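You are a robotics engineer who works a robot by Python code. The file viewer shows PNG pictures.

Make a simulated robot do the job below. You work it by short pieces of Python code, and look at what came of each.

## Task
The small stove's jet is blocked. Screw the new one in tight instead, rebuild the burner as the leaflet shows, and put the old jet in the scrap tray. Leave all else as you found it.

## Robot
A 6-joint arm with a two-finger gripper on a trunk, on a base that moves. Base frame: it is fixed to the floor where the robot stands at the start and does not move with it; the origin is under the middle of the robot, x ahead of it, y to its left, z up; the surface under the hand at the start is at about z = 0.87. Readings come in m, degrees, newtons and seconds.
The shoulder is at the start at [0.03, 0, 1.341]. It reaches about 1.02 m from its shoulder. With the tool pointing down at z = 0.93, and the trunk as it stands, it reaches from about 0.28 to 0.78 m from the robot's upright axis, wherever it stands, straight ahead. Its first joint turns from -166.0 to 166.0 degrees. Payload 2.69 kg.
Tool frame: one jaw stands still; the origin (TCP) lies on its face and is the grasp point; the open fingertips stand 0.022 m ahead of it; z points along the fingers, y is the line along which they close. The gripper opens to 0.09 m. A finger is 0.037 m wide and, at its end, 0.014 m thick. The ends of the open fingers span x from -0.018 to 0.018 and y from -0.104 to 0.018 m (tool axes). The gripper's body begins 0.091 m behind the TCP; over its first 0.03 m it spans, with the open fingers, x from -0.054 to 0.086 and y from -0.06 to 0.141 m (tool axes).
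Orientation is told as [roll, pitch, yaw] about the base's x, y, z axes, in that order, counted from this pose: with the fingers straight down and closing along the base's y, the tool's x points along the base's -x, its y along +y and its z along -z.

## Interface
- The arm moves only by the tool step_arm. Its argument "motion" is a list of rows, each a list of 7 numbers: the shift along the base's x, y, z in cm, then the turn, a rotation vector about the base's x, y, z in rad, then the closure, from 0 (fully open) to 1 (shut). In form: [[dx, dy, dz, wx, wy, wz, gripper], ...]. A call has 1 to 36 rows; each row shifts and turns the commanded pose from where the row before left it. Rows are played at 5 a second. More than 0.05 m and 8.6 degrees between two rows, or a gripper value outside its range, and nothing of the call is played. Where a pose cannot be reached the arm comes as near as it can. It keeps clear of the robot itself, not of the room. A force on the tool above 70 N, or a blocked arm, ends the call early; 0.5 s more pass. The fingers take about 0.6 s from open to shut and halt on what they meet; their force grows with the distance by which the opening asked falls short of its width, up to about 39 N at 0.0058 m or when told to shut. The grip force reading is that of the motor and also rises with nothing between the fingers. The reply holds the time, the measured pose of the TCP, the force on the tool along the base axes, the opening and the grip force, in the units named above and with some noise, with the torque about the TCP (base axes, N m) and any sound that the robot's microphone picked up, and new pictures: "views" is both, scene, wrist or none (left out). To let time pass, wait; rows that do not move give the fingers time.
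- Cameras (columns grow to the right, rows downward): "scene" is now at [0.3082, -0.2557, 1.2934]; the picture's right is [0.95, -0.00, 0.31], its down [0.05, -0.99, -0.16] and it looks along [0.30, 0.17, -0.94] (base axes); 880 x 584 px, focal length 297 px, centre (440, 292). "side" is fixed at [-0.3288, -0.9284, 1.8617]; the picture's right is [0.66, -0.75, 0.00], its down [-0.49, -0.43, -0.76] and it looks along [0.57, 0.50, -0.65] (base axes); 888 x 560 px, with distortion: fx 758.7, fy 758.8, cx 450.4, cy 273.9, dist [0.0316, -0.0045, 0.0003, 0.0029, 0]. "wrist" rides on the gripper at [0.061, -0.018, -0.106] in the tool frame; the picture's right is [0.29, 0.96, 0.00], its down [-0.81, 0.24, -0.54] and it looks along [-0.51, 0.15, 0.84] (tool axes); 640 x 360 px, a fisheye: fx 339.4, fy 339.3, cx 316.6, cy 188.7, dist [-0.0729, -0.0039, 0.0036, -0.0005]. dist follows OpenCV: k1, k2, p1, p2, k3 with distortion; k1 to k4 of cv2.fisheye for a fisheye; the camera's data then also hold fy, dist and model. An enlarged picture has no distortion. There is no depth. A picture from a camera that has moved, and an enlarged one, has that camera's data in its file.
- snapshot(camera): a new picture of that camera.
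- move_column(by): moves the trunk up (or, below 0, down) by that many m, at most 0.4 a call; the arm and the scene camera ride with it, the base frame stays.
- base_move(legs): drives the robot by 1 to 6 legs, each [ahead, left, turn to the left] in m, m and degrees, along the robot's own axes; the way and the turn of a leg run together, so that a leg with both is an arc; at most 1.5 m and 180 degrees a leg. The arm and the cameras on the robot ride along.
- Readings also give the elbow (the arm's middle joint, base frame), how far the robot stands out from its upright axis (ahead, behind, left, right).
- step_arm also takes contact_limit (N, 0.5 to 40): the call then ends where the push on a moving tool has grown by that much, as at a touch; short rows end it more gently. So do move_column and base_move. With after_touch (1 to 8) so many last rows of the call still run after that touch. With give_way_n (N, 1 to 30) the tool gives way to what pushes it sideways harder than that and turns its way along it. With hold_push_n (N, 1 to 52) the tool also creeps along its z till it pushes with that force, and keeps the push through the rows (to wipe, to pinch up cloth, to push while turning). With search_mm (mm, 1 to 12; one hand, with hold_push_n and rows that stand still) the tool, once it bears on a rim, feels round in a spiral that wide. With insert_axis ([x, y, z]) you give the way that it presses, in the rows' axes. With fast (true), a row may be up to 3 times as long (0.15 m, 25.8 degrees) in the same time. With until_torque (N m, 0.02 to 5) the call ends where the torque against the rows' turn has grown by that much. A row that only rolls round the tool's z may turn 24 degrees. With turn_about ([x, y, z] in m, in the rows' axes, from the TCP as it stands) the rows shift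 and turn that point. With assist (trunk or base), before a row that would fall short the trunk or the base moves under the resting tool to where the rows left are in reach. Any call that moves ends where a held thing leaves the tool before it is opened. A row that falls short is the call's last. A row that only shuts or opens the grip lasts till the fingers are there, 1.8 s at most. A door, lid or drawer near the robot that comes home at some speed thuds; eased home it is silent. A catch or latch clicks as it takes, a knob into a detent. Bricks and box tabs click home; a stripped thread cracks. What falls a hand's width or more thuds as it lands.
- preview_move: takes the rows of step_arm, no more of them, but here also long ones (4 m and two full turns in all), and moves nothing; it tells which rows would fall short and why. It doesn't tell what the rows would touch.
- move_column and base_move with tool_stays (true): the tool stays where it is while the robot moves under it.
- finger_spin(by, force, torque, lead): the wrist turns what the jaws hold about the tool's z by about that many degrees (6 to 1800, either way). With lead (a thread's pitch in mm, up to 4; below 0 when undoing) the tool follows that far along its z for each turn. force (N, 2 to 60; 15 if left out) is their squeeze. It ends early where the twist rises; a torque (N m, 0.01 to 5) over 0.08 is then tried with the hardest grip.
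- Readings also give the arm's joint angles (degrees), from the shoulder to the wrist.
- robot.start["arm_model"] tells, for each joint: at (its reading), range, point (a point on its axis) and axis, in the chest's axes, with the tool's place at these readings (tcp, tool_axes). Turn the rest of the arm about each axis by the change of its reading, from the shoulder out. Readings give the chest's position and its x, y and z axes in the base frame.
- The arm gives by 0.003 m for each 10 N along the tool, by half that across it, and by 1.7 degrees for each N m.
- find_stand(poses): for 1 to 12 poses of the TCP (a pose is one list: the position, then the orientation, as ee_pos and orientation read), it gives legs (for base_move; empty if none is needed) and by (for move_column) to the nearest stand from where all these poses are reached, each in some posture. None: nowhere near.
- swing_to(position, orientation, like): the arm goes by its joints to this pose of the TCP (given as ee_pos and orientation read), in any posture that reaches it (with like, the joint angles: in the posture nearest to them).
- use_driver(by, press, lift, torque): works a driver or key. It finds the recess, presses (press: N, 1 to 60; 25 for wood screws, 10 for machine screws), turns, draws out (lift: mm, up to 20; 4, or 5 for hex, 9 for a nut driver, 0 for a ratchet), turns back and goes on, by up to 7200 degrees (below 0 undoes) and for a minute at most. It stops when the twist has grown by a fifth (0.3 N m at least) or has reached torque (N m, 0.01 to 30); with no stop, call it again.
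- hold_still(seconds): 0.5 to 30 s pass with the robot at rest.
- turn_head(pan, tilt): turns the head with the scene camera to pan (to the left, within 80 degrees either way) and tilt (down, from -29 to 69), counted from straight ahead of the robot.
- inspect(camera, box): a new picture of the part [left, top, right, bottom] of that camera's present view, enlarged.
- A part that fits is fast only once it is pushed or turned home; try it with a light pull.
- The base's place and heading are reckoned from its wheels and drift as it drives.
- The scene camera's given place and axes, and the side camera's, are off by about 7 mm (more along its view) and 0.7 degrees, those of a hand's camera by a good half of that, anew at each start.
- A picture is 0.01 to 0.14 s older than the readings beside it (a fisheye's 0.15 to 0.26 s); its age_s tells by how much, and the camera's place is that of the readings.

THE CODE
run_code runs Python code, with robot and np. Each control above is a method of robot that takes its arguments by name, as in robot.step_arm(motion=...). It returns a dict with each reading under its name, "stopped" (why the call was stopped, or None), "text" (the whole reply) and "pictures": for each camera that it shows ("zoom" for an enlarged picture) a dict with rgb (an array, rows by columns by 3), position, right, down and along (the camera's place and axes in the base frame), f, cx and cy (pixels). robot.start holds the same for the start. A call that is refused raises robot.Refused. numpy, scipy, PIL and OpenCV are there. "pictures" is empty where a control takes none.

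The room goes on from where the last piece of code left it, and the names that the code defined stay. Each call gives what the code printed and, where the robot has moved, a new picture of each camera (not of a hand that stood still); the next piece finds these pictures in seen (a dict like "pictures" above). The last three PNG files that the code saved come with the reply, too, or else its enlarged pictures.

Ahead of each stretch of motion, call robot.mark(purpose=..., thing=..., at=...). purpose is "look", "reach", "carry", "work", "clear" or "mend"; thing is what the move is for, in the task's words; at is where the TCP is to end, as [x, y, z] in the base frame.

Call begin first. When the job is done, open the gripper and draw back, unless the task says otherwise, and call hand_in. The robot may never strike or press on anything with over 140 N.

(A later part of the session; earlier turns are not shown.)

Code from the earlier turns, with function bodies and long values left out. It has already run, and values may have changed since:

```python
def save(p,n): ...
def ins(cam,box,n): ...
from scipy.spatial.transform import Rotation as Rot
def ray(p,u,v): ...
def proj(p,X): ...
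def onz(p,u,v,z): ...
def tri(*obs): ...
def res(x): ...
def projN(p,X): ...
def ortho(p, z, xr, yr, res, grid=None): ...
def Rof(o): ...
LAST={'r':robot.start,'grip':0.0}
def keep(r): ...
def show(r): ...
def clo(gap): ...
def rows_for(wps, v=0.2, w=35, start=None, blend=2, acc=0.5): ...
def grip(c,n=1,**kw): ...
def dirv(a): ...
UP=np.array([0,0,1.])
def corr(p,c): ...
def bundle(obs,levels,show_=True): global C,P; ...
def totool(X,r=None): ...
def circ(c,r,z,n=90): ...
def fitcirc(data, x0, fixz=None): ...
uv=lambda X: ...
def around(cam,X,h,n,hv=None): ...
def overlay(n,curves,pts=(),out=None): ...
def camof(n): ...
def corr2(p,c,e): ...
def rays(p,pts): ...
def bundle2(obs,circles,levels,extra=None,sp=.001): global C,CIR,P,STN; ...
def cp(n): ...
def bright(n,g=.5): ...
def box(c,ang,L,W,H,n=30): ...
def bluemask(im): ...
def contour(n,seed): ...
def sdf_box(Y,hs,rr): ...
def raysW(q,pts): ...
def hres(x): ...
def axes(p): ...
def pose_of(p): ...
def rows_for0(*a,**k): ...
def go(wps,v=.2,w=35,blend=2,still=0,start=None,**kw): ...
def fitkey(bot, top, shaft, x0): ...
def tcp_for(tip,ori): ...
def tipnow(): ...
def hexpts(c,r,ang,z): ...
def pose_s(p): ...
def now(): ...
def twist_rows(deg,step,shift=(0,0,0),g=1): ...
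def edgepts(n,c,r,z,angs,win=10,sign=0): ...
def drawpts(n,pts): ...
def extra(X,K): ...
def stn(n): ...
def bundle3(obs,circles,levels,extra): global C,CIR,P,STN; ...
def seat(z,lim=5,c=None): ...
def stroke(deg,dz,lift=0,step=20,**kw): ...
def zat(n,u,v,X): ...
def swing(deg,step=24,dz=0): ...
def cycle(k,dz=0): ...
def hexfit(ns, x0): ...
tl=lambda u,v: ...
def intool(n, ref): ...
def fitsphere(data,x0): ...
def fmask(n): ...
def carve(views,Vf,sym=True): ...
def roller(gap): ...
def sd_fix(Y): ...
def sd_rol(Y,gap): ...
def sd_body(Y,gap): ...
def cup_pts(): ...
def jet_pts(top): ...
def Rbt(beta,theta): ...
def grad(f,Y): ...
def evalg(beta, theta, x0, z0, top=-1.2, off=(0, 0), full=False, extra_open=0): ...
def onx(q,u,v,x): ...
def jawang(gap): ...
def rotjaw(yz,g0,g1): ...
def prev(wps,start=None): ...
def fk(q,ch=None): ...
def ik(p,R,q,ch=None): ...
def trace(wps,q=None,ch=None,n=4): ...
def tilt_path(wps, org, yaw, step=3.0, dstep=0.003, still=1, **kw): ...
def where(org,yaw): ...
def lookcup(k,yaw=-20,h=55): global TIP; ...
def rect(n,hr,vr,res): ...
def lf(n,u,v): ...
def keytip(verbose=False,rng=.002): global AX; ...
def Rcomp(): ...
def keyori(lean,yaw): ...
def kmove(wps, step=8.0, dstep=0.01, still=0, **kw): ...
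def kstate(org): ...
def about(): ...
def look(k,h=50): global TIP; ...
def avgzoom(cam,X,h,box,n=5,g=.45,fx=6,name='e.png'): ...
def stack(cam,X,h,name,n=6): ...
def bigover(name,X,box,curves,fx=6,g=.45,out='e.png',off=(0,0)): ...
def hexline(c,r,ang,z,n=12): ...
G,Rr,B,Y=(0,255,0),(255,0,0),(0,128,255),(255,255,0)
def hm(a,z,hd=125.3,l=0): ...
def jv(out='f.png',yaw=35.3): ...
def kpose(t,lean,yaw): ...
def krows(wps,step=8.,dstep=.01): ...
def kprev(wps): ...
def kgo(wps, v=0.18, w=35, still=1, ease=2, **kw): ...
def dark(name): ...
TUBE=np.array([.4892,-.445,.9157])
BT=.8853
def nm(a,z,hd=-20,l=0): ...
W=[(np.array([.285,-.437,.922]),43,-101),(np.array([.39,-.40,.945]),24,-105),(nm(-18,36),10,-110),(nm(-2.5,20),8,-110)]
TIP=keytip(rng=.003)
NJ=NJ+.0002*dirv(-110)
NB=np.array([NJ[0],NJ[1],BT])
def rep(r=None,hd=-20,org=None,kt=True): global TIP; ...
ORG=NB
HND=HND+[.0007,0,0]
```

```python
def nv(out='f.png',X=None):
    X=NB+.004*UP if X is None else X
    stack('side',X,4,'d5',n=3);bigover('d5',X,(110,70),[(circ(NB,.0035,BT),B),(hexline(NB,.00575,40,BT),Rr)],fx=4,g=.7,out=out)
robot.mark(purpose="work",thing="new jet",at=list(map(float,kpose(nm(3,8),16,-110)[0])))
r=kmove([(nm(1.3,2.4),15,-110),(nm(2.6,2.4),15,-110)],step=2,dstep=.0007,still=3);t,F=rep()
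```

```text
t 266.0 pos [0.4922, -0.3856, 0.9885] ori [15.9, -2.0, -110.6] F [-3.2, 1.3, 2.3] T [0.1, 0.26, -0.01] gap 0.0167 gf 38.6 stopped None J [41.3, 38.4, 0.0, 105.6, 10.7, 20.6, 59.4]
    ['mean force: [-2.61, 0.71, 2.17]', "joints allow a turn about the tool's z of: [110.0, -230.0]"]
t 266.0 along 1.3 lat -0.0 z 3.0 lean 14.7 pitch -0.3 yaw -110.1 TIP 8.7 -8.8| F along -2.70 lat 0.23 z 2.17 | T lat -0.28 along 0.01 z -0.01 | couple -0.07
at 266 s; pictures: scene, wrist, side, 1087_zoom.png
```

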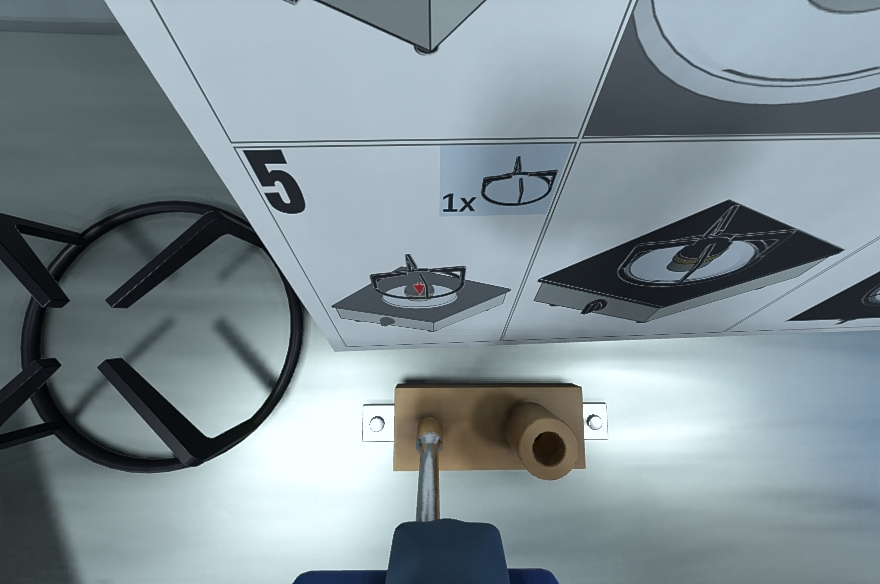

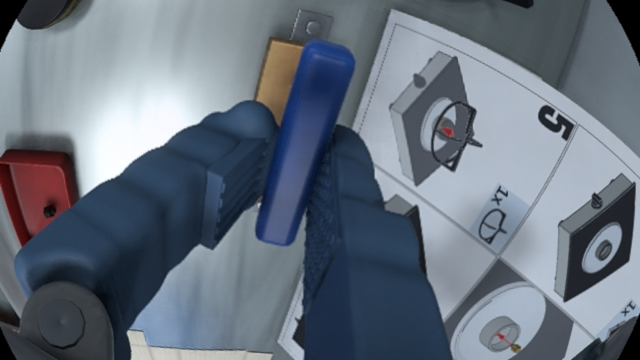

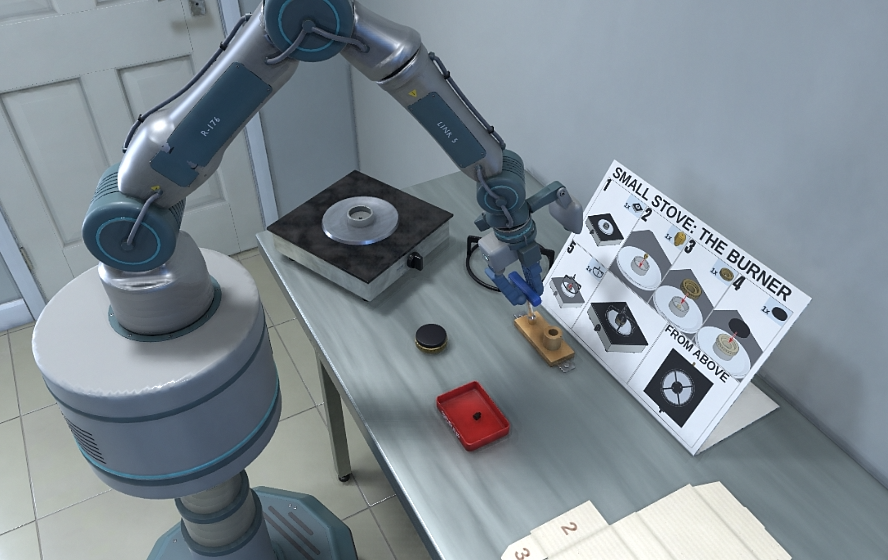

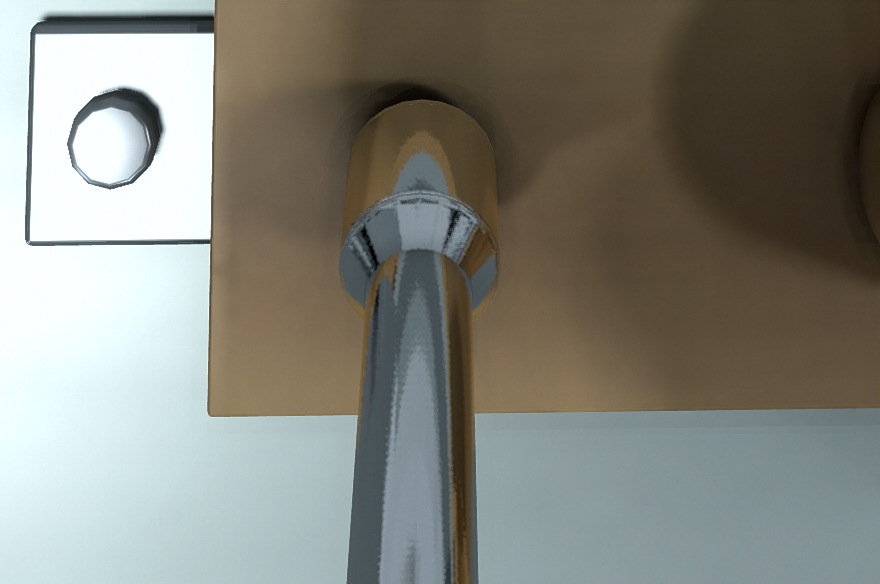

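```python
h=dirv(-20)
r=keep(robot.step_arm(motion=[[*(h[:2]*.015),.11,0,0,0,1]]*2+[[0]*6+[1]]*4));t,F=rep();nv('f0.png')
r=keep(robot.step_arm(motion=[[*(h[:2]*.015),.08,0,0,0,1]]*2+[[0]*6+[1]]*4));t,F=rep();nv('f1.png')
```

```text
t 267.3 along 1.4 lat -0.2 z 2.9 lean 14.7 pitch -0.4 yaw -110.1 TIP 8.7 -8.8| F along -2.67 lat 0.65 z -0.28 | T lat -0.28 along -0.08 z 0.00 | couple -0.03
t 268.6 along 1.4 lat 0.2 z 4.5 lean 14.7 pitch -0.3 yaw -110.1 TIP 8.7 -8.8| F along -2.66 lat -0.22 z -1.90 | T lat -0.29 along 0.01 z -0.01 | couple -0.01
at 269 s; pictures: scene, wrist, side, f0.png, d5.png, f1.png
```

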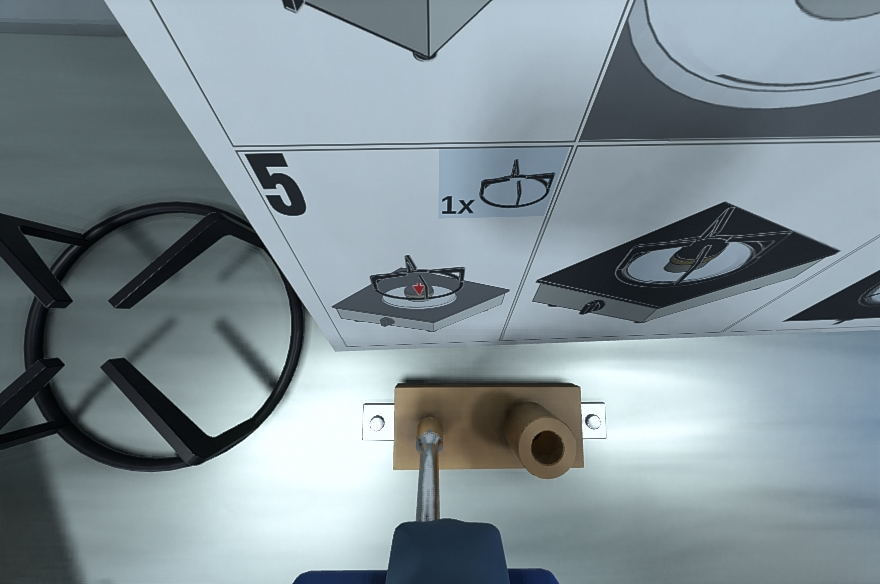

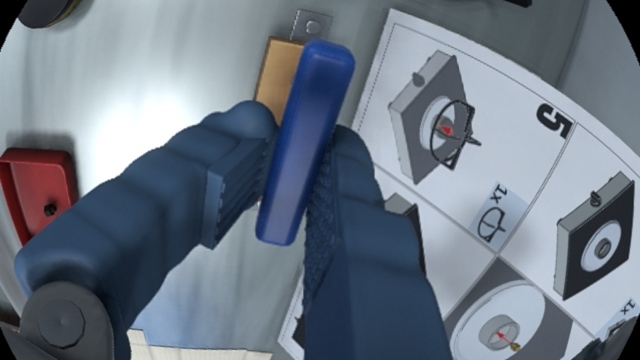

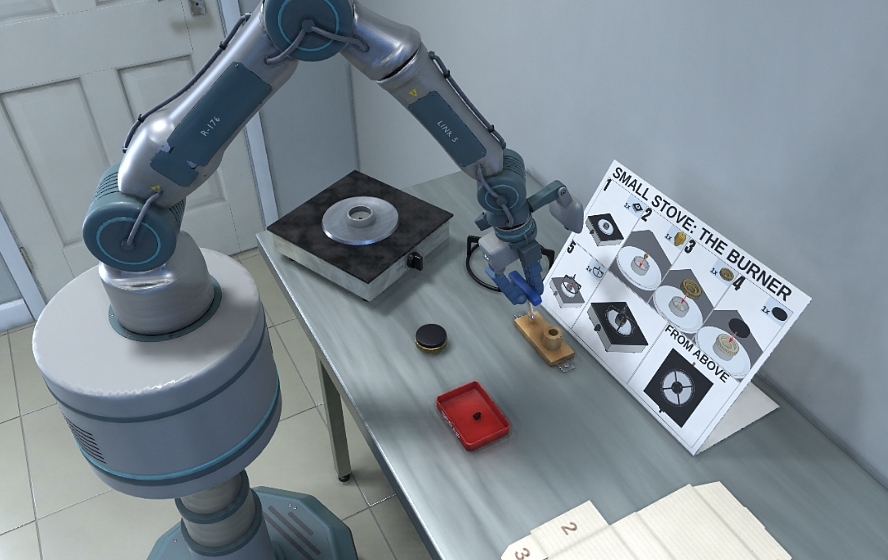

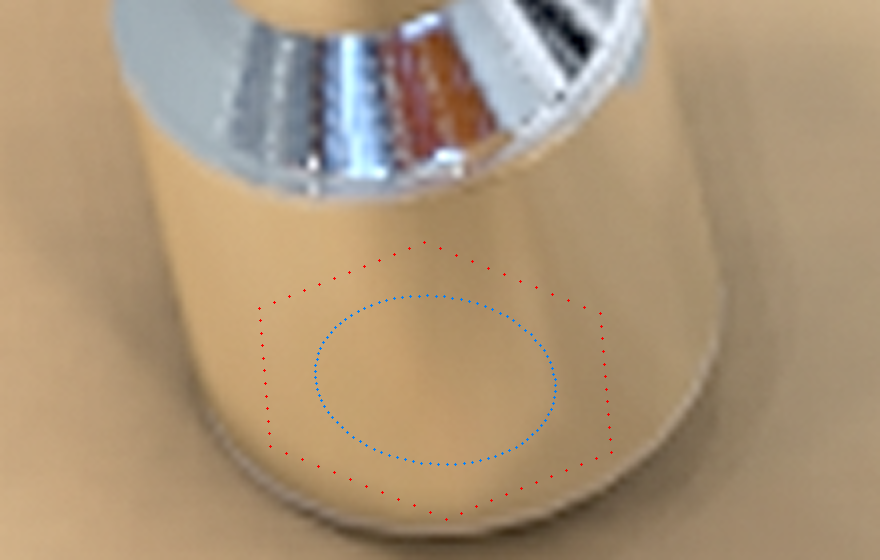

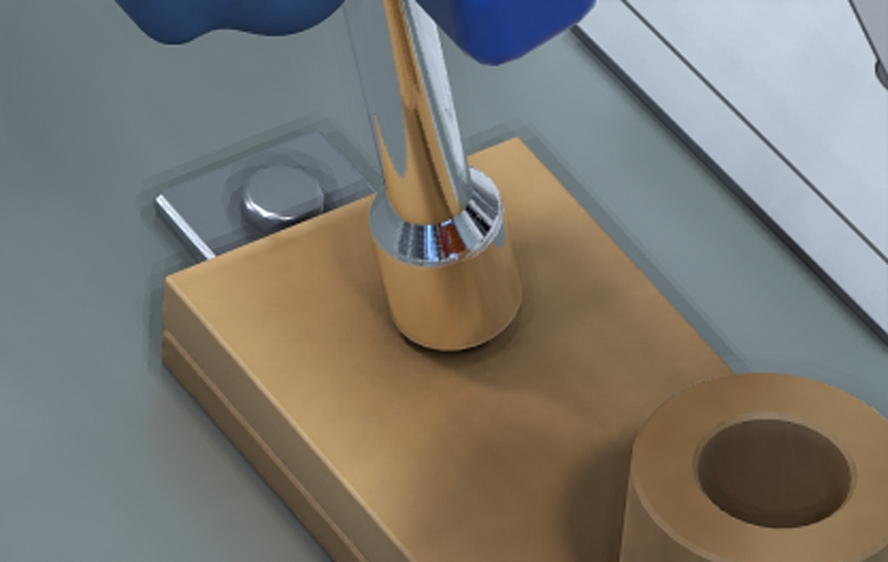

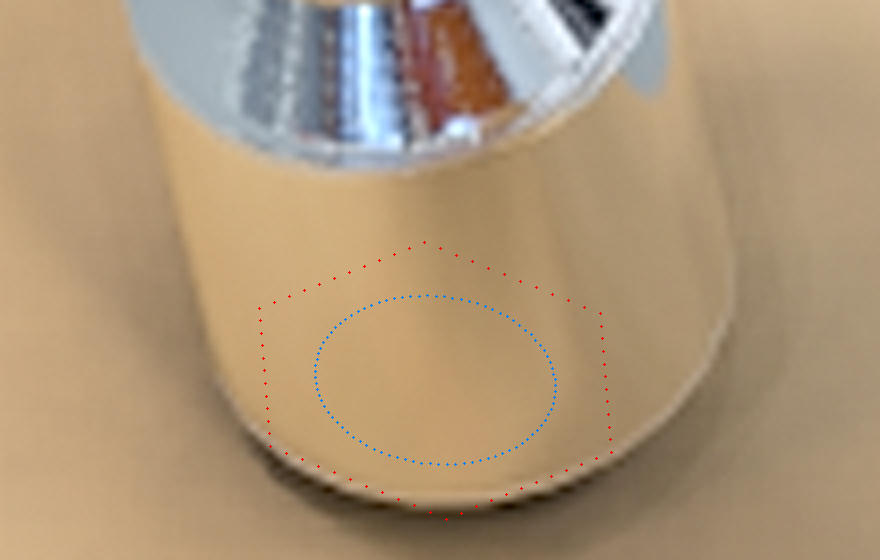

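```python
r=keep(robot.step_arm(motion=[[*(h[:2]*.015),.09,0,0,0,1]]*2+[[0]*6+[1]]*4));t,F=rep();nv('f0.png')
```

```text
t 269.9 along 3.9 lat 0.8 z 7.5 lean 15.3 pitch -0.3 yaw -110.1 TIP 8.7 -8.7| F along -1.70 lat -0.45 z -1.00 | T lat 0.03 along -0.03 z 0.04 | couple 0.20
at 270 s; pictures: scene, wrist, side, d5.png, f0.png
```

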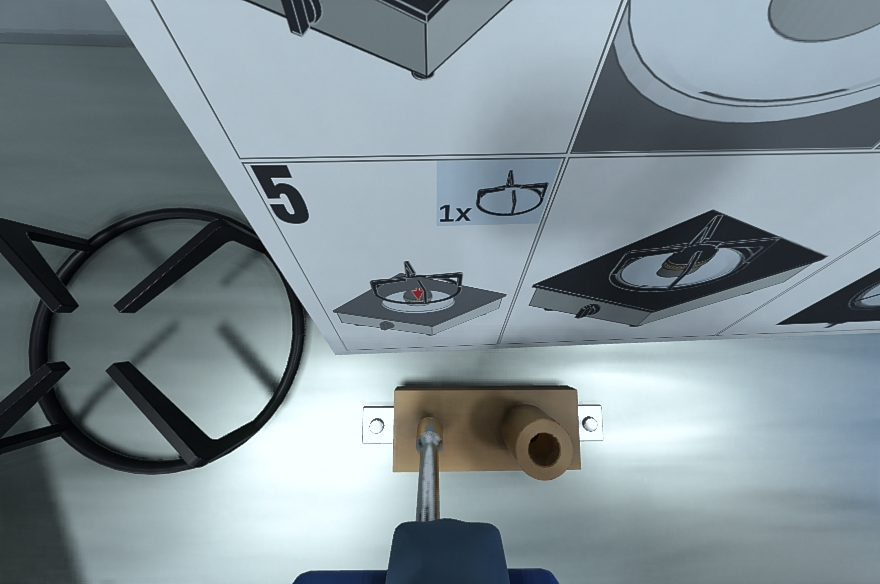

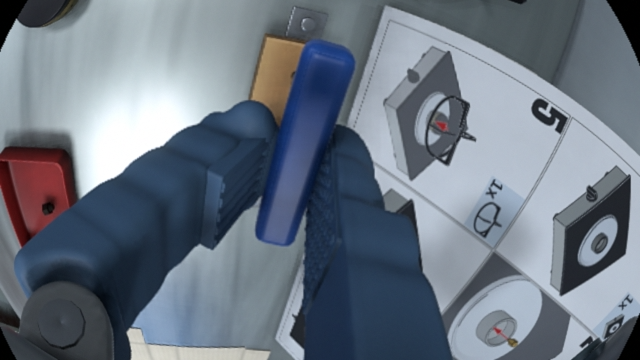

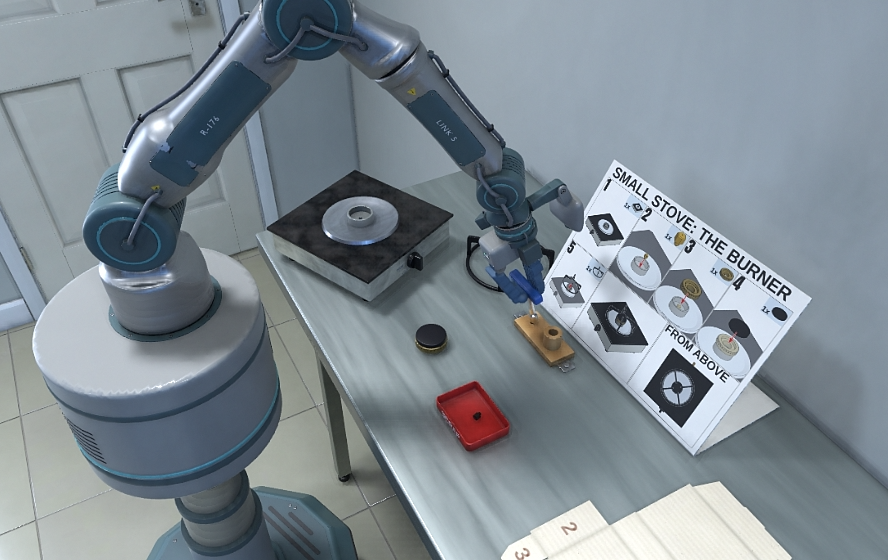

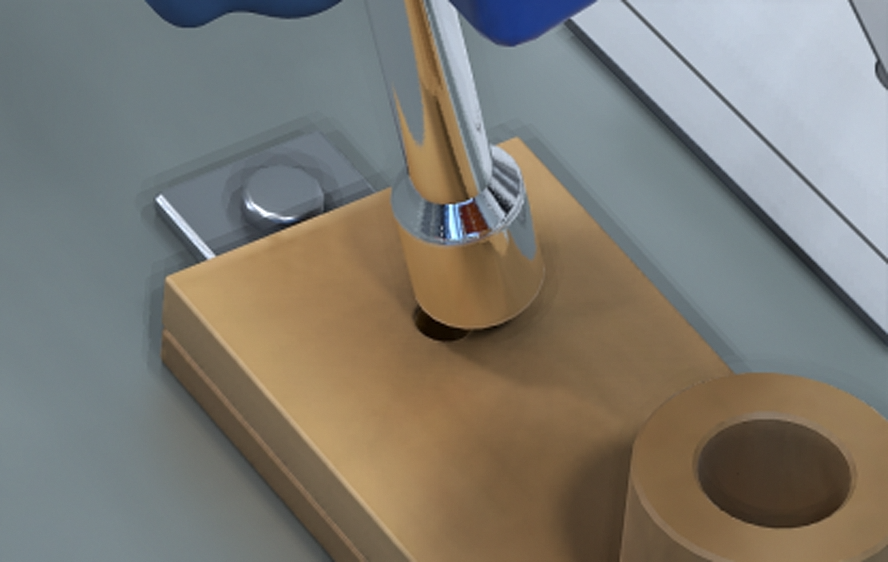

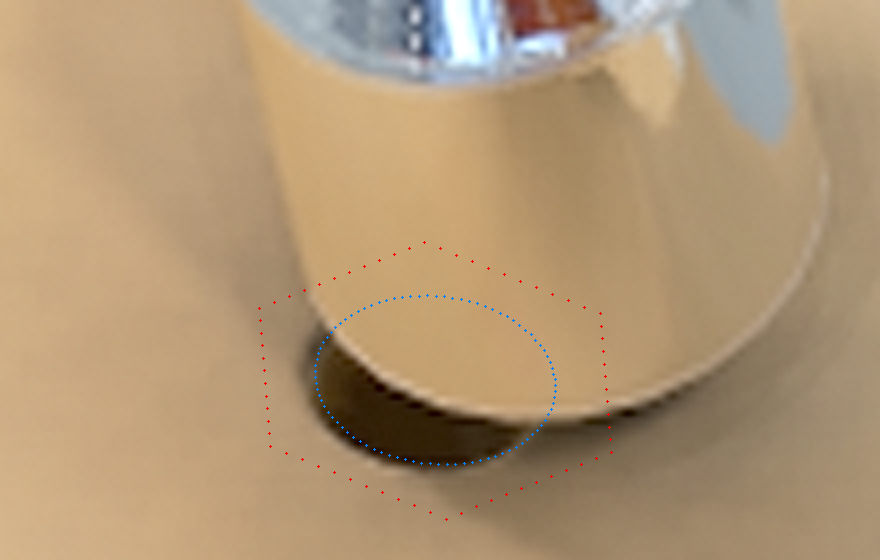

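```python
TIP=np.array([.0087,-.0094,.1015]);HND=np.array([HND[0],HND[1],.0072]);t,F=rep()
def uv(u,v,z): return NB+dirv(-20)*u/1000+dirv(70)*v/1000+UP*z/1000
H2=-40;TB=np.array([TUBE[0],TUBE[1],BT])
def tm(g,z,l=0): return TB-dirv(H2)*(16+g)/1000+dirv(H2-90)*l/1000+UP*z/1000
W=[(uv(6,-4,4.6),17,-110),(uv(3,-16,4.5),22,-114),(uv(-10,-32,5.3),29,-122),(uv(-20,-46,6.1),36,-128),(tm(9,6.5),40,-130)]
kprev(W+[(tm(5,10),58,-130),(tm(3.5,28),75,-130),(tm(3.5,40),78,-130),(tm(3.5,90),92,-130)])
robot.mark(purpose="carry",thing="new jet",at=list(map(float,kpose(*W[-1])[0])))
r=kgo(W,v=.022,w=12,still=2,ease=1,contact_limit=3.5);t,F=rep(hd=H2,org=TB-dirv(H2)*.016)
stack('side',t,12,'d5',n=1);stack('scene',t+dirv(H2)*.012,35,'s5',n=1);
overlay('s5',[circ(TUBE,.009,TUBE[2]),circ(TUBE,.016,TUBE[2]-.0005),circ(TUBE,.016,BT)],[t],out='s5o')
```

```text
t 269.9 along 3.9 lat 0.8 z 6.5 lean 15.1 pitch -0.3 yaw -110.1 TIP 8.7 -9.0| F along -1.70 lat -0.45 z -1.00 | T lat 0.03 along -0.03 z 0.04 | couple 0.20
would fall short: row 3, 4, 5, 6, 7, 8, 9 (row 3: the arm can't take that pose from this posture; short by 0.009 m and 4.0 degrees; no clear posture reaches the last pose from here; it does with the base 0.0 m ahead and 0.1 to the left; it does with the tool turned by [10.0, 11.0, 0.0] degrees about the base axes; with assist the robot looks for a place from which the rows are in reach)
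18 rows, max turn 2.446623705632963 max step 0.4623674036085145
t 273.4 pos [0.4323, -0.3944, 0.981] ori [36.0, -0.5, -127.6] F [-0.1, -0.5, -0.7] T [0.01, 0.01, -0.01] gap 0.0167 gf 39.2 stopped None J [46.6, 34.8, 0.0, 126.4, 164.2, 17.7, -82.5]
    ['out of reach, approached as far as the arm can: row 14 (row 14: joint 4 at its end (1 is at the shoulder); short by 0.005 m and 3.0 degrees)', "joints allow a turn about the tool's z of: [250.0, -90.0]"]
t 273.4 along -7.7 lat -12.1 z 6.1 lean 34.8 pitch 1.0 yaw -126.5 TIP 9.0 -8.7| F along 0.24 lat 0.45 z -0.70 | T lat -0.01 along 0.00 z -0.01 | couple -0.05
at 274 s; pictures: scene, wrist, side, d5.png, s5.png, s5o.png
```

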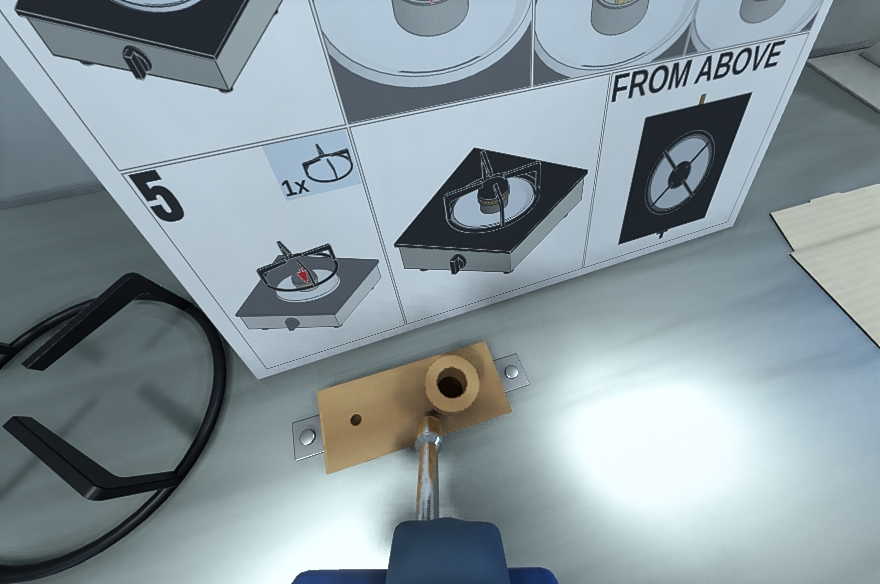

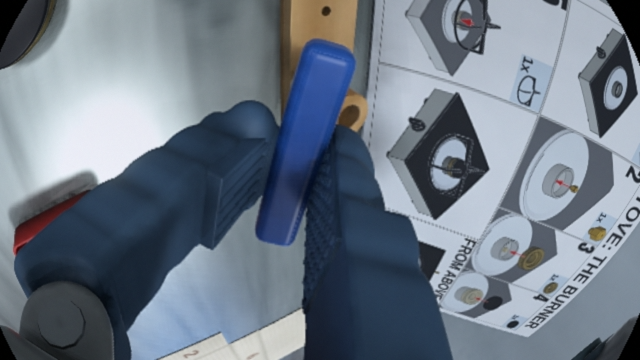

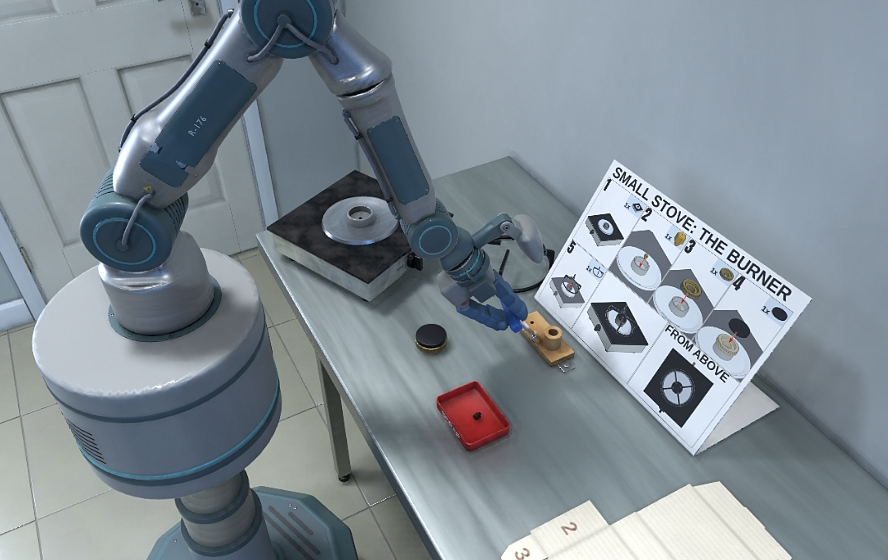

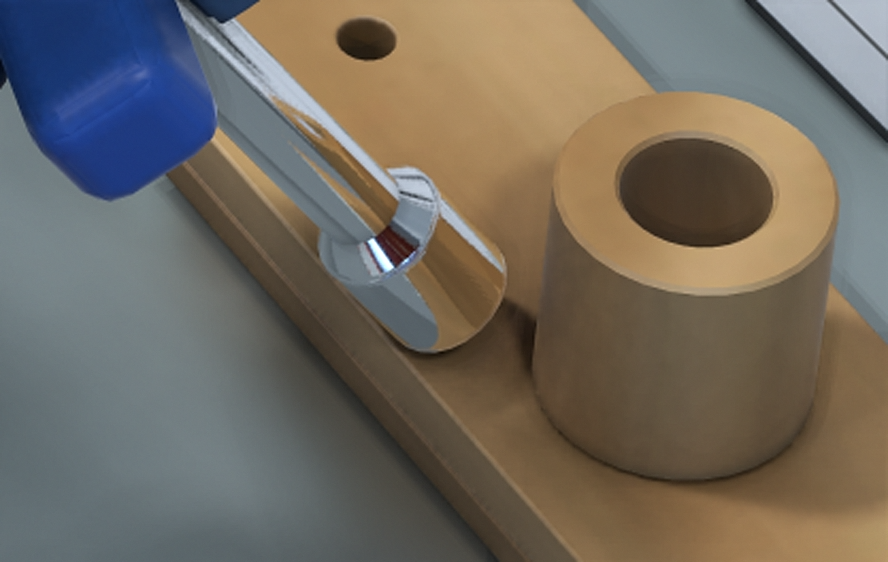

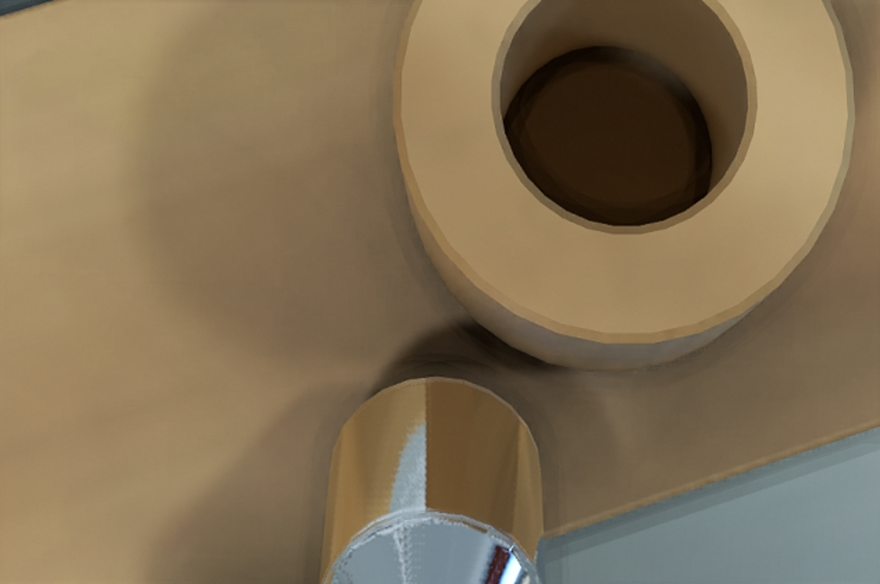

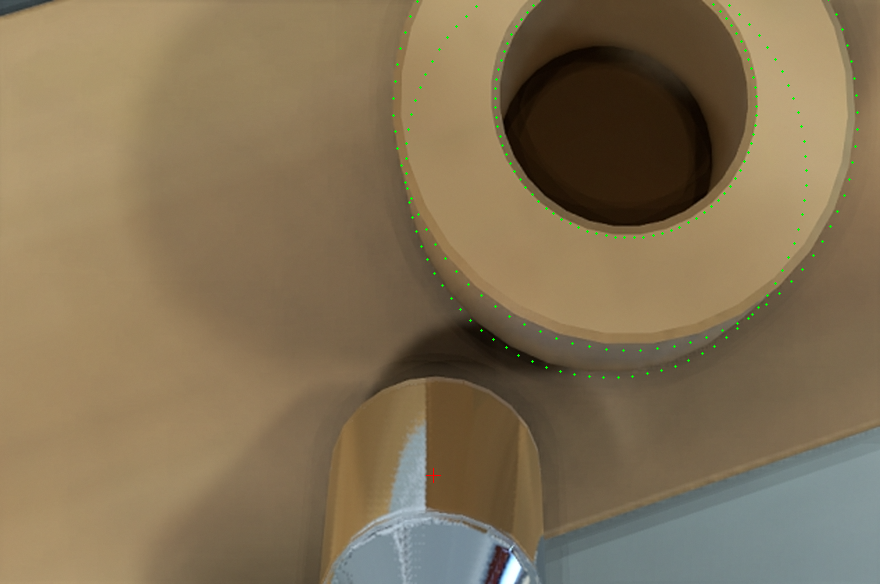

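```python
for H2 in(-28,-20,-12):
    y=H2-90
    W=[(tm(9,6.3,-5),37,(y-126.5)/2),(tm(8,6.5),40,y),(tm(6,9),55,y),(tm(4,20),68,y),(tm(3.5,30),75,y),(tm(3.5,45),80,y),(tm(3.5,100),93,y)]
    print(H2);trace([kpose(*w_) for w_ in W]);kprev(W)
```

```text
-28
[  38.   -2. -123.] q [ 50.  36. 127. 155.  22. -81.] err0.000 elbow [ 0.2  -0.21  1.51] wrist [ 0.3   -0.319  1.164]
[  41.   -1. -119.] q [ 53.  37. 127. 147.  27. -80.] err0.000 elbow [ 0.2  -0.22  1.5 ] wrist [ 0.278 -0.33   1.154]
[  56.   -1. -120.] q [ 57.  45. 134. 153.  55. -91.] err0.000 elbow [ 0.2  -0.26  1.46] wrist [ 0.227 -0.302  1.091]
[  69.   -1. -120.] q [ 60.  54. 135. 151.  77. -95.] err0.000 elbow [ 0.21 -0.3   1.41] wrist [ 0.195 -0.286  1.035]
[  76.   -0. -120.] q [ 61.  59. 134. 150.  87. -97.] err0.000 elbow [ 0.21 -0.32  1.38] wrist [ 0.184 -0.28   1.006]
[  81.   -0. -120.] q [ 62.  62. 134. 148.  94. -98.] err0.000 elbow [ 0.21 -0.33  1.36] wrist [ 0.178 -0.277  0.992]
[  94.    0. -120.] q [  63.   65.  132.  145.  108. -100.] err0.000 elbow [ 0.21 -0.34  1.34] wrist [ 0.174 -0.274  0.97 ]
would fall short: row 7 (row 7: the arm would meet the robot's body; short by 0.012 m and 5.0 degrees; the last pose is in reach with the trunk moved by -0.1 m; with assist the robot looks for a place from which the rows are in reach)
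-20
[  38.   -2. -119.] q [ 52.  37. 126. 145.  22. -76.] err0.000 elbow [ 0.2  -0.21  1.51] wrist [ 0.29  -0.334  1.164]
[  41.   -1. -111.] q [ 57.  38. 124. 129.  28. -72.] err0.000 elbow [ 0.18 -0.24  1.5 ] wrist [ 0.264 -0.36   1.154]
[  56.   -1. -112.] q [ 62.  46. 130. 138.  53. -88.] err0.000 elbow [ 0.18 -0.28  1.46] wrist [ 0.209 -0.34   1.091]
[  69.   -1. -112.] q [ 66.  54. 130. 137.  72. -94.] err0.000 elbow [ 0.17 -0.32  1.41] wrist [ 0.176 -0.328  1.035]
[  76.   -0. -112.] q [ 68.  59. 129. 135.  82. -97.] err0.000 elbow [ 0.17 -0.34  1.38] wrist [ 0.164 -0.324  1.006]
[  81.   -0. -112.] q [ 69.  61. 129. 134.  88. -98.] err0.000 elbow [ 0.17 -0.35  1.37] wrist [ 0.158 -0.322  0.992]
[  94.    0. -112.] q [ 69.  65. 127. 131. 102. -99.] err0.000 elbow [ 0.17 -0.36  1.34] wrist [ 0.153 -0.32   0.97 ]
every row is in reach
-12
[  38.   -2. -115.] q [ 54.  37. 124. 134.  23. -71.] err0.000 elbow [ 0.19 -0.22  1.51] wrist [ 0.282 -0.349  1.164]
[  41.   -1. -103.] q [ 60.  40. 120. 111.  30. -63.] err0.000 elbow [ 0.17 -0.25  1.49] wrist [ 0.255 -0.392  1.154]
[  56.   -1. -104.] q [ 66.  47. 125. 123.  51. -83.] err0.000 elbow [ 0.16 -0.29  1.46] wrist [ 0.197 -0.38   1.091]
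[  69.   -1. -104.] q [ 71.  55. 125. 123.  69. -90.] err0.000 elbow [ 0.15 -0.33  1.41] wrist [ 0.163 -0.373  1.035]
[  76.   -0. -104.] q [ 72.  59. 123. 122.  77. -93.] err0.000 elbow [ 0.14 -0.35  1.38] wrist [ 0.15  -0.37   1.006]
[  81.   -0. -104.] q [ 73.  61. 123. 121.  83. -94.] err0.000 elbow [ 0.14 -0.36  1.37] wrist [ 0.144 -0.369  0.992]
[  94.    0. -104.] q [ 74.  64. 121. 120.  97. -95.] err0.000 elbow [ 0.14 -0.36  1.35] wrist [ 0.139 -0.368  0.97 ]
every row is in reach
at 274 s; pictures: scene, wrist, side
```

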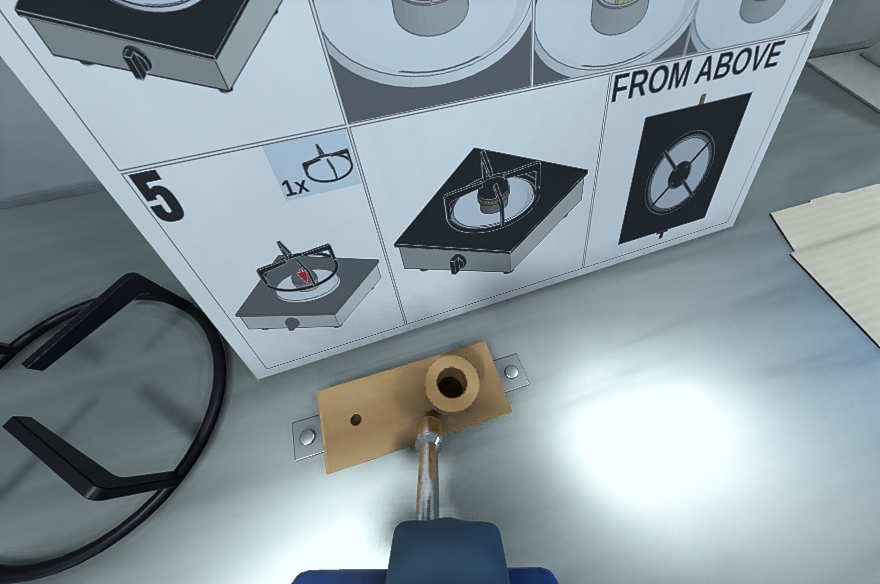

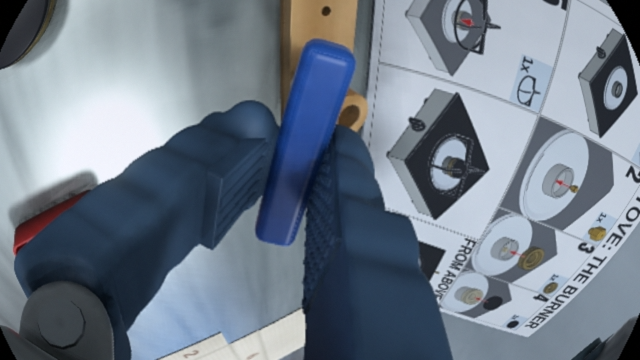

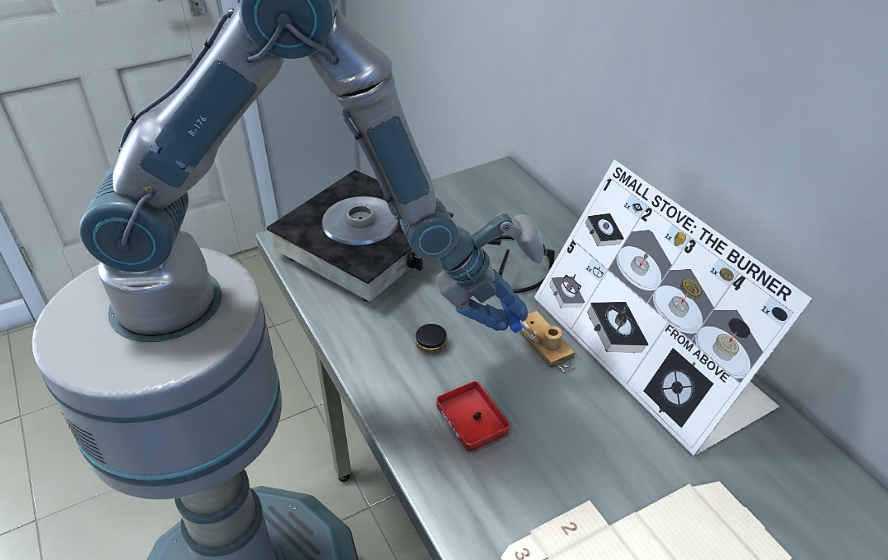

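```python
H2=-24;y=H2-90
def inreach(W):
    return 'every row' in kprev(W)['text']
def tstate():
    t,F=rep(hd=H2,org=TB-dirv(H2)*.016);d_=(t-NB)*1000;print('   u %.1f v %.1f  dist to tube axis %.1f'%(d_@dirv(-20),d_@dirv(70),np.linalg.norm((t-TB)[:2])*1000));return t,F
q=cp('s5');e1,e2=onz(q,545,538,BT),onz(q,878,426,BT);print('edge u',(e1-NB)@dirv(-20),(e2-NB)@dirv(-20))
tstate()
W=[(tm(5.6,6.3,-13),37,-121)]
if inreach(W):
    r=kgo(W,v=.012,w=8,still=2,ease=1,contact_limit=3.5);t,F=tstate()
```

```text
edge u -0.024409504851931822 -0.024428488097066405
t 273.4 along -3.4 lat -18.1 z 6.1 lean 34.8 pitch 1.0 yaw -126.5 TIP 9.0 -8.7| F along 0.11 lat 0.50 z -0.70 | T lat -0.01 along 0.01 z -0.01 | couple -0.03
   u -18.0 v -43.3  dist to tube axis 26.6
every row is in reach
7 rows, max turn 1.5049671578638686 max step 0.13955096945538578
t 275.1 pos [0.4237, -0.4002, 0.9763] ori [38.4, -1.2, -122.5] F [-0.6, -0.4, -0.2] T [0.02, -0.03, -0.01] gap 0.0167 gf 38.9 stopped None J [49.6, 35.5, 0.0, 127.6, 154.3, 22.7, -80.4]
    ['mean force: [-0.07, 0.13, -0.98]', "joints allow a turn about the tool's z of: [250.0, -90.0]"]
t 275.1 along -6.1 lat -13.1 z 5.7 lean 37.3 pitch 0.3 yaw -121.3 TIP 9.0 -8.5| F along -0.12 lat -0.09 z -0.98 | T lat 0.02 along 0.03 z -0.01 | couple 0.03
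   u -21.0 v -48.1  dist to tube axis 25.7
at 275 s; pictures: scene, wrist, side, 1139_zoom.png, 1145_zoom.png
```

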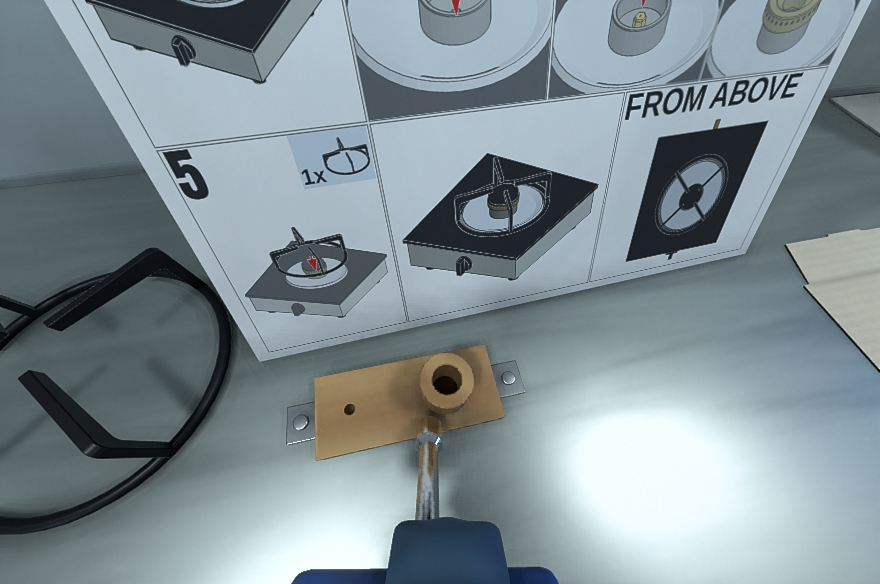

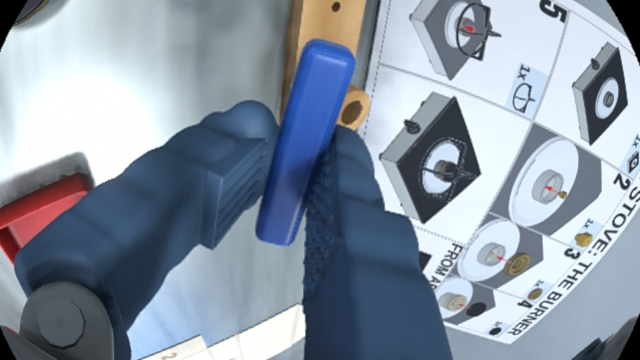

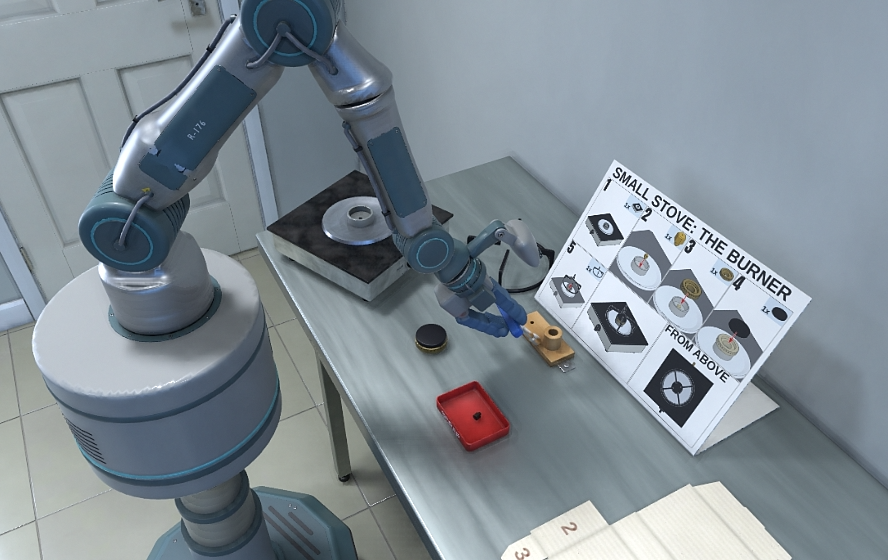

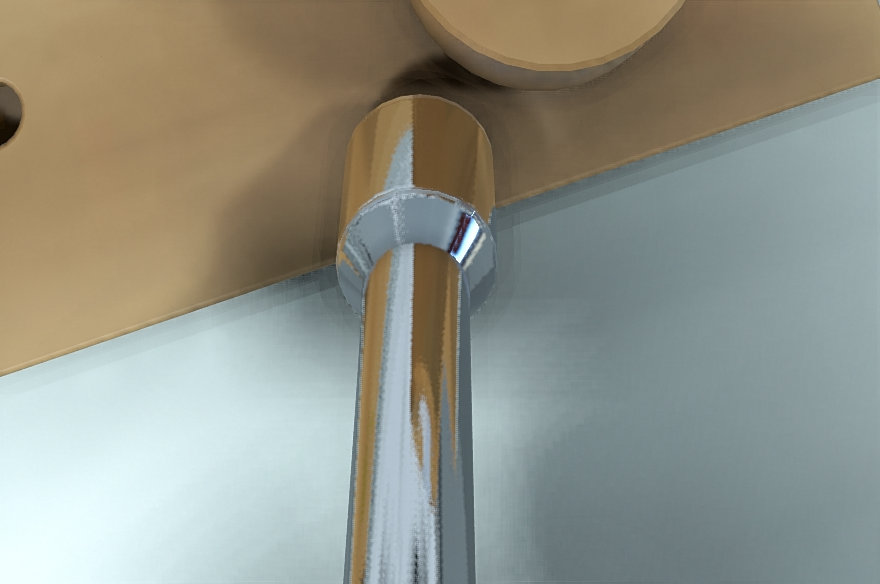

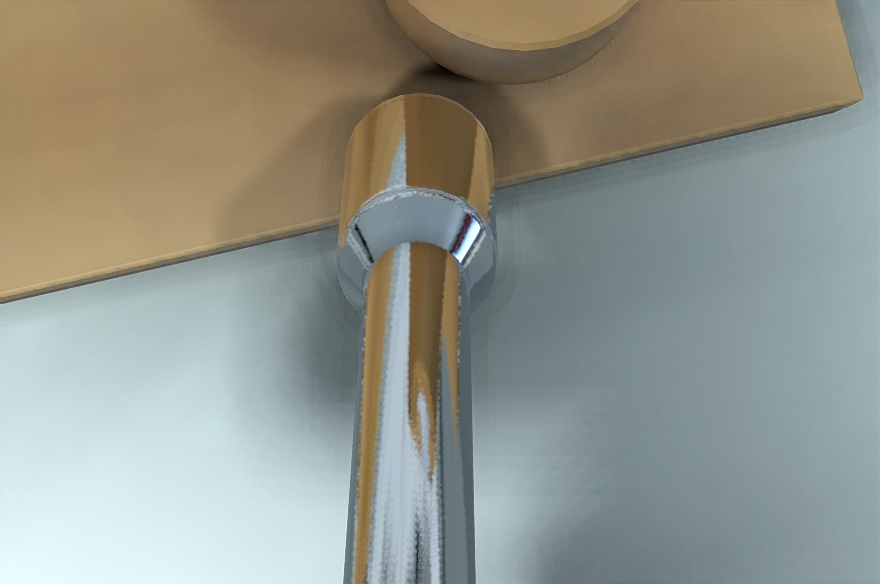

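```python
W=[(tm(6.7,6.0,-6),40,-117),(tm(6.7,6.4,0),43,y)]
if inreach(W):
    r=kgo(W,v=.012,w=8,still=2,ease=1,contact_limit=3.5);t,F=tstate()
    stack('side',t,12,'d5',n=1);
```

```text
every row is in reach
9 rows, max turn 1.5733573509193288 max step 0.22153359072138698
t 277.1 pos [0.4078, -0.4139, 0.9732] ori [44.1, -1.4, -115.3] F [0.4, 0.7, -0.4] T [-0.03, -0.02, -0.01] gap 0.0167 gf 38.8 stopped None J [56.1, 38.1, 0.0, 128.6, 141.5, 33.3, -80.4]
    ['mean force: [-0.13, 0.1, -0.58]', "joints allow a turn about the tool's z of: [250.0, -90.0]"]
t 277.1 along -6.4 lat -0.8 z 7.9 lean 43.5 pitch -0.1 yaw -113.9 TIP 9.0 -8.1| F along -0.16 lat -0.04 z -0.58 | T lat 0.03 along -0.02 z -0.01 | couple 0.02
   u -22.1 v -60.3  dist to tube axis 22.4
at 277 s; pictures: scene, wrist, side, d5.png
```

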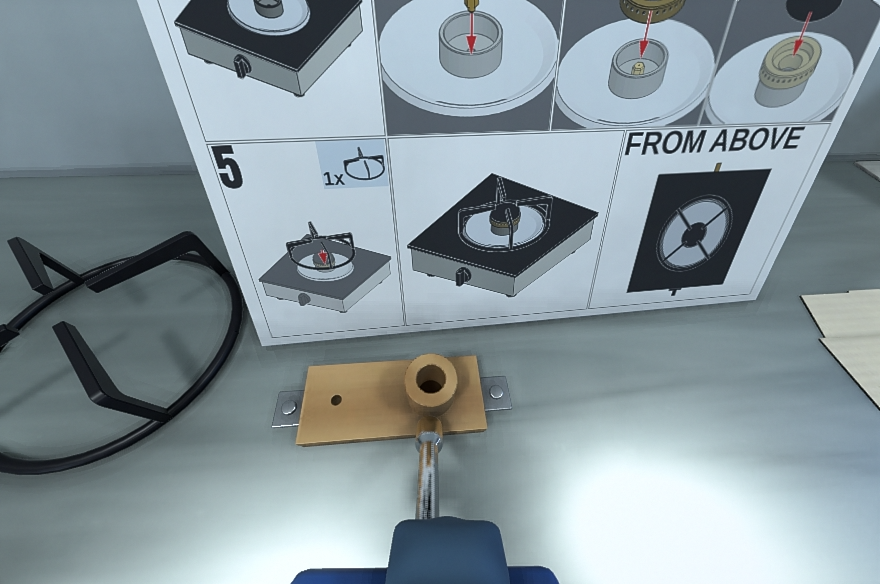

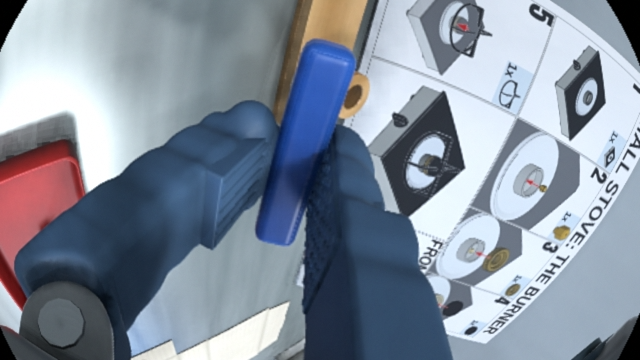

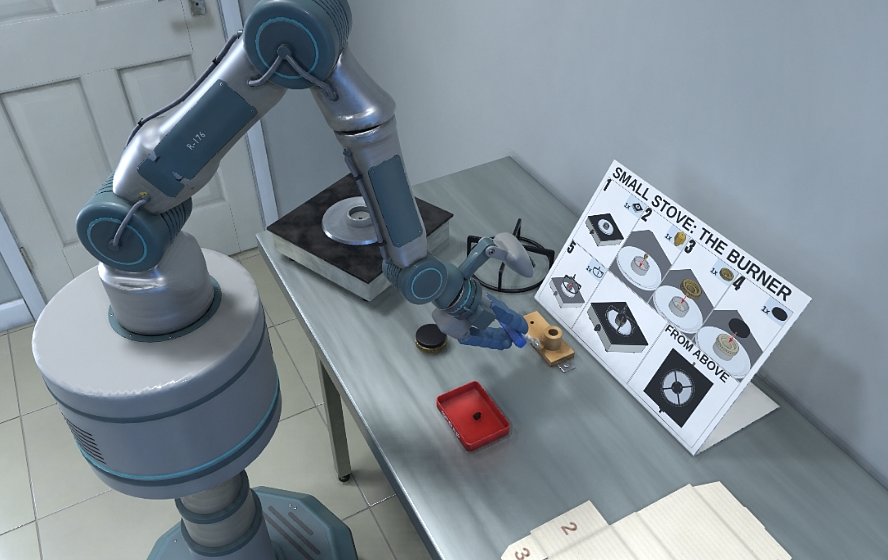

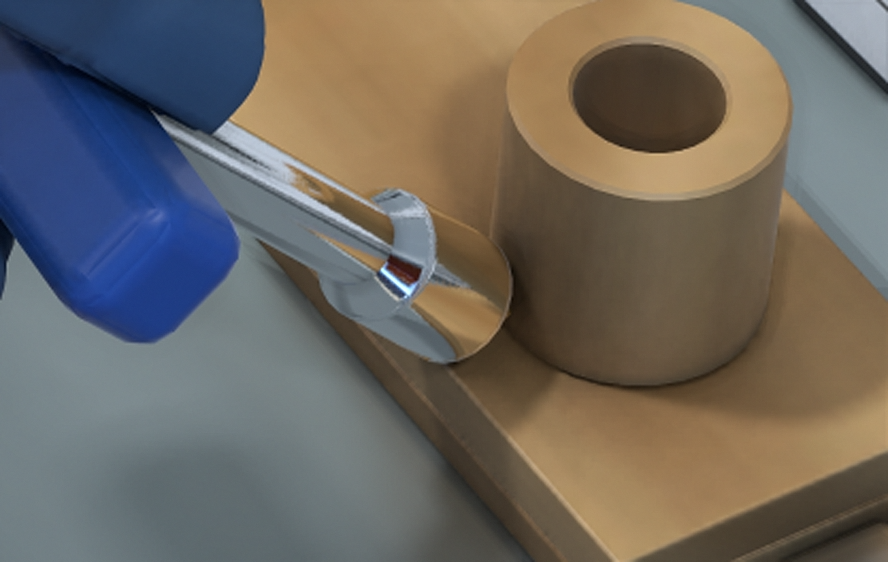

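```python
W=[(tm(5.8,8.3),52,y),(tm(4.9,10.5),60,y),(tm(4.3,17),68,y),(tm(3.9,25.5),74,y)]
robot.mark(purpose="carry",thing="new jet",at=list(map(float,kpose(*W[-1])[0])))
if inreach(W):
    r=kgo(W,v=.016,w=12,still=2,ease=1,contact_limit=3.5);t,F=tstate()
    stack('side',t,12,'d5',n=1);stack('scene',t+dirv(H2)*.008,30,'s5',n=1);
```

```text
every row is in reach
16 rows, max turn 2.4028555649870498 max step 0.33694759792733214
t 278.7 pos [0.3978, -0.4121, 0.9654] ori [51.3, -1.3, -115.1] F [-0.5, 0.8, -0.5] T [0.07, 0.17, -0.01] gap 0.0167 gf 38.3 stopped stopped in row 6: the force on the tool changed by as much as was asked; the commanded pose now lies on the row's line, as far along as the tool got J [58.6, 41.6, 0.0, 131.4, 144.2, 45.8, -86.6]
    ["joints allow a turn about the tool's z of: [260.0, -80.0]", "stopped in row 6: the force on the tool changed by as much as was asked; the commanded pose now lies on the row's line, as far along as the tool got"]
t 278.7 along -6.0 lat 0.4 z 8.9 lean 50.7 pitch -0.1 yaw -113.6 TIP 9.1 -8.0| F along -0.78 lat -0.53 z -0.50 | T lat -0.18 along -0.01 z -0.01 | couple -0.16
   u -21.8 v -61.6  dist to tube axis 22.0
at 279 s; pictures: scene, wrist, side, d5.png, s5.png
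```

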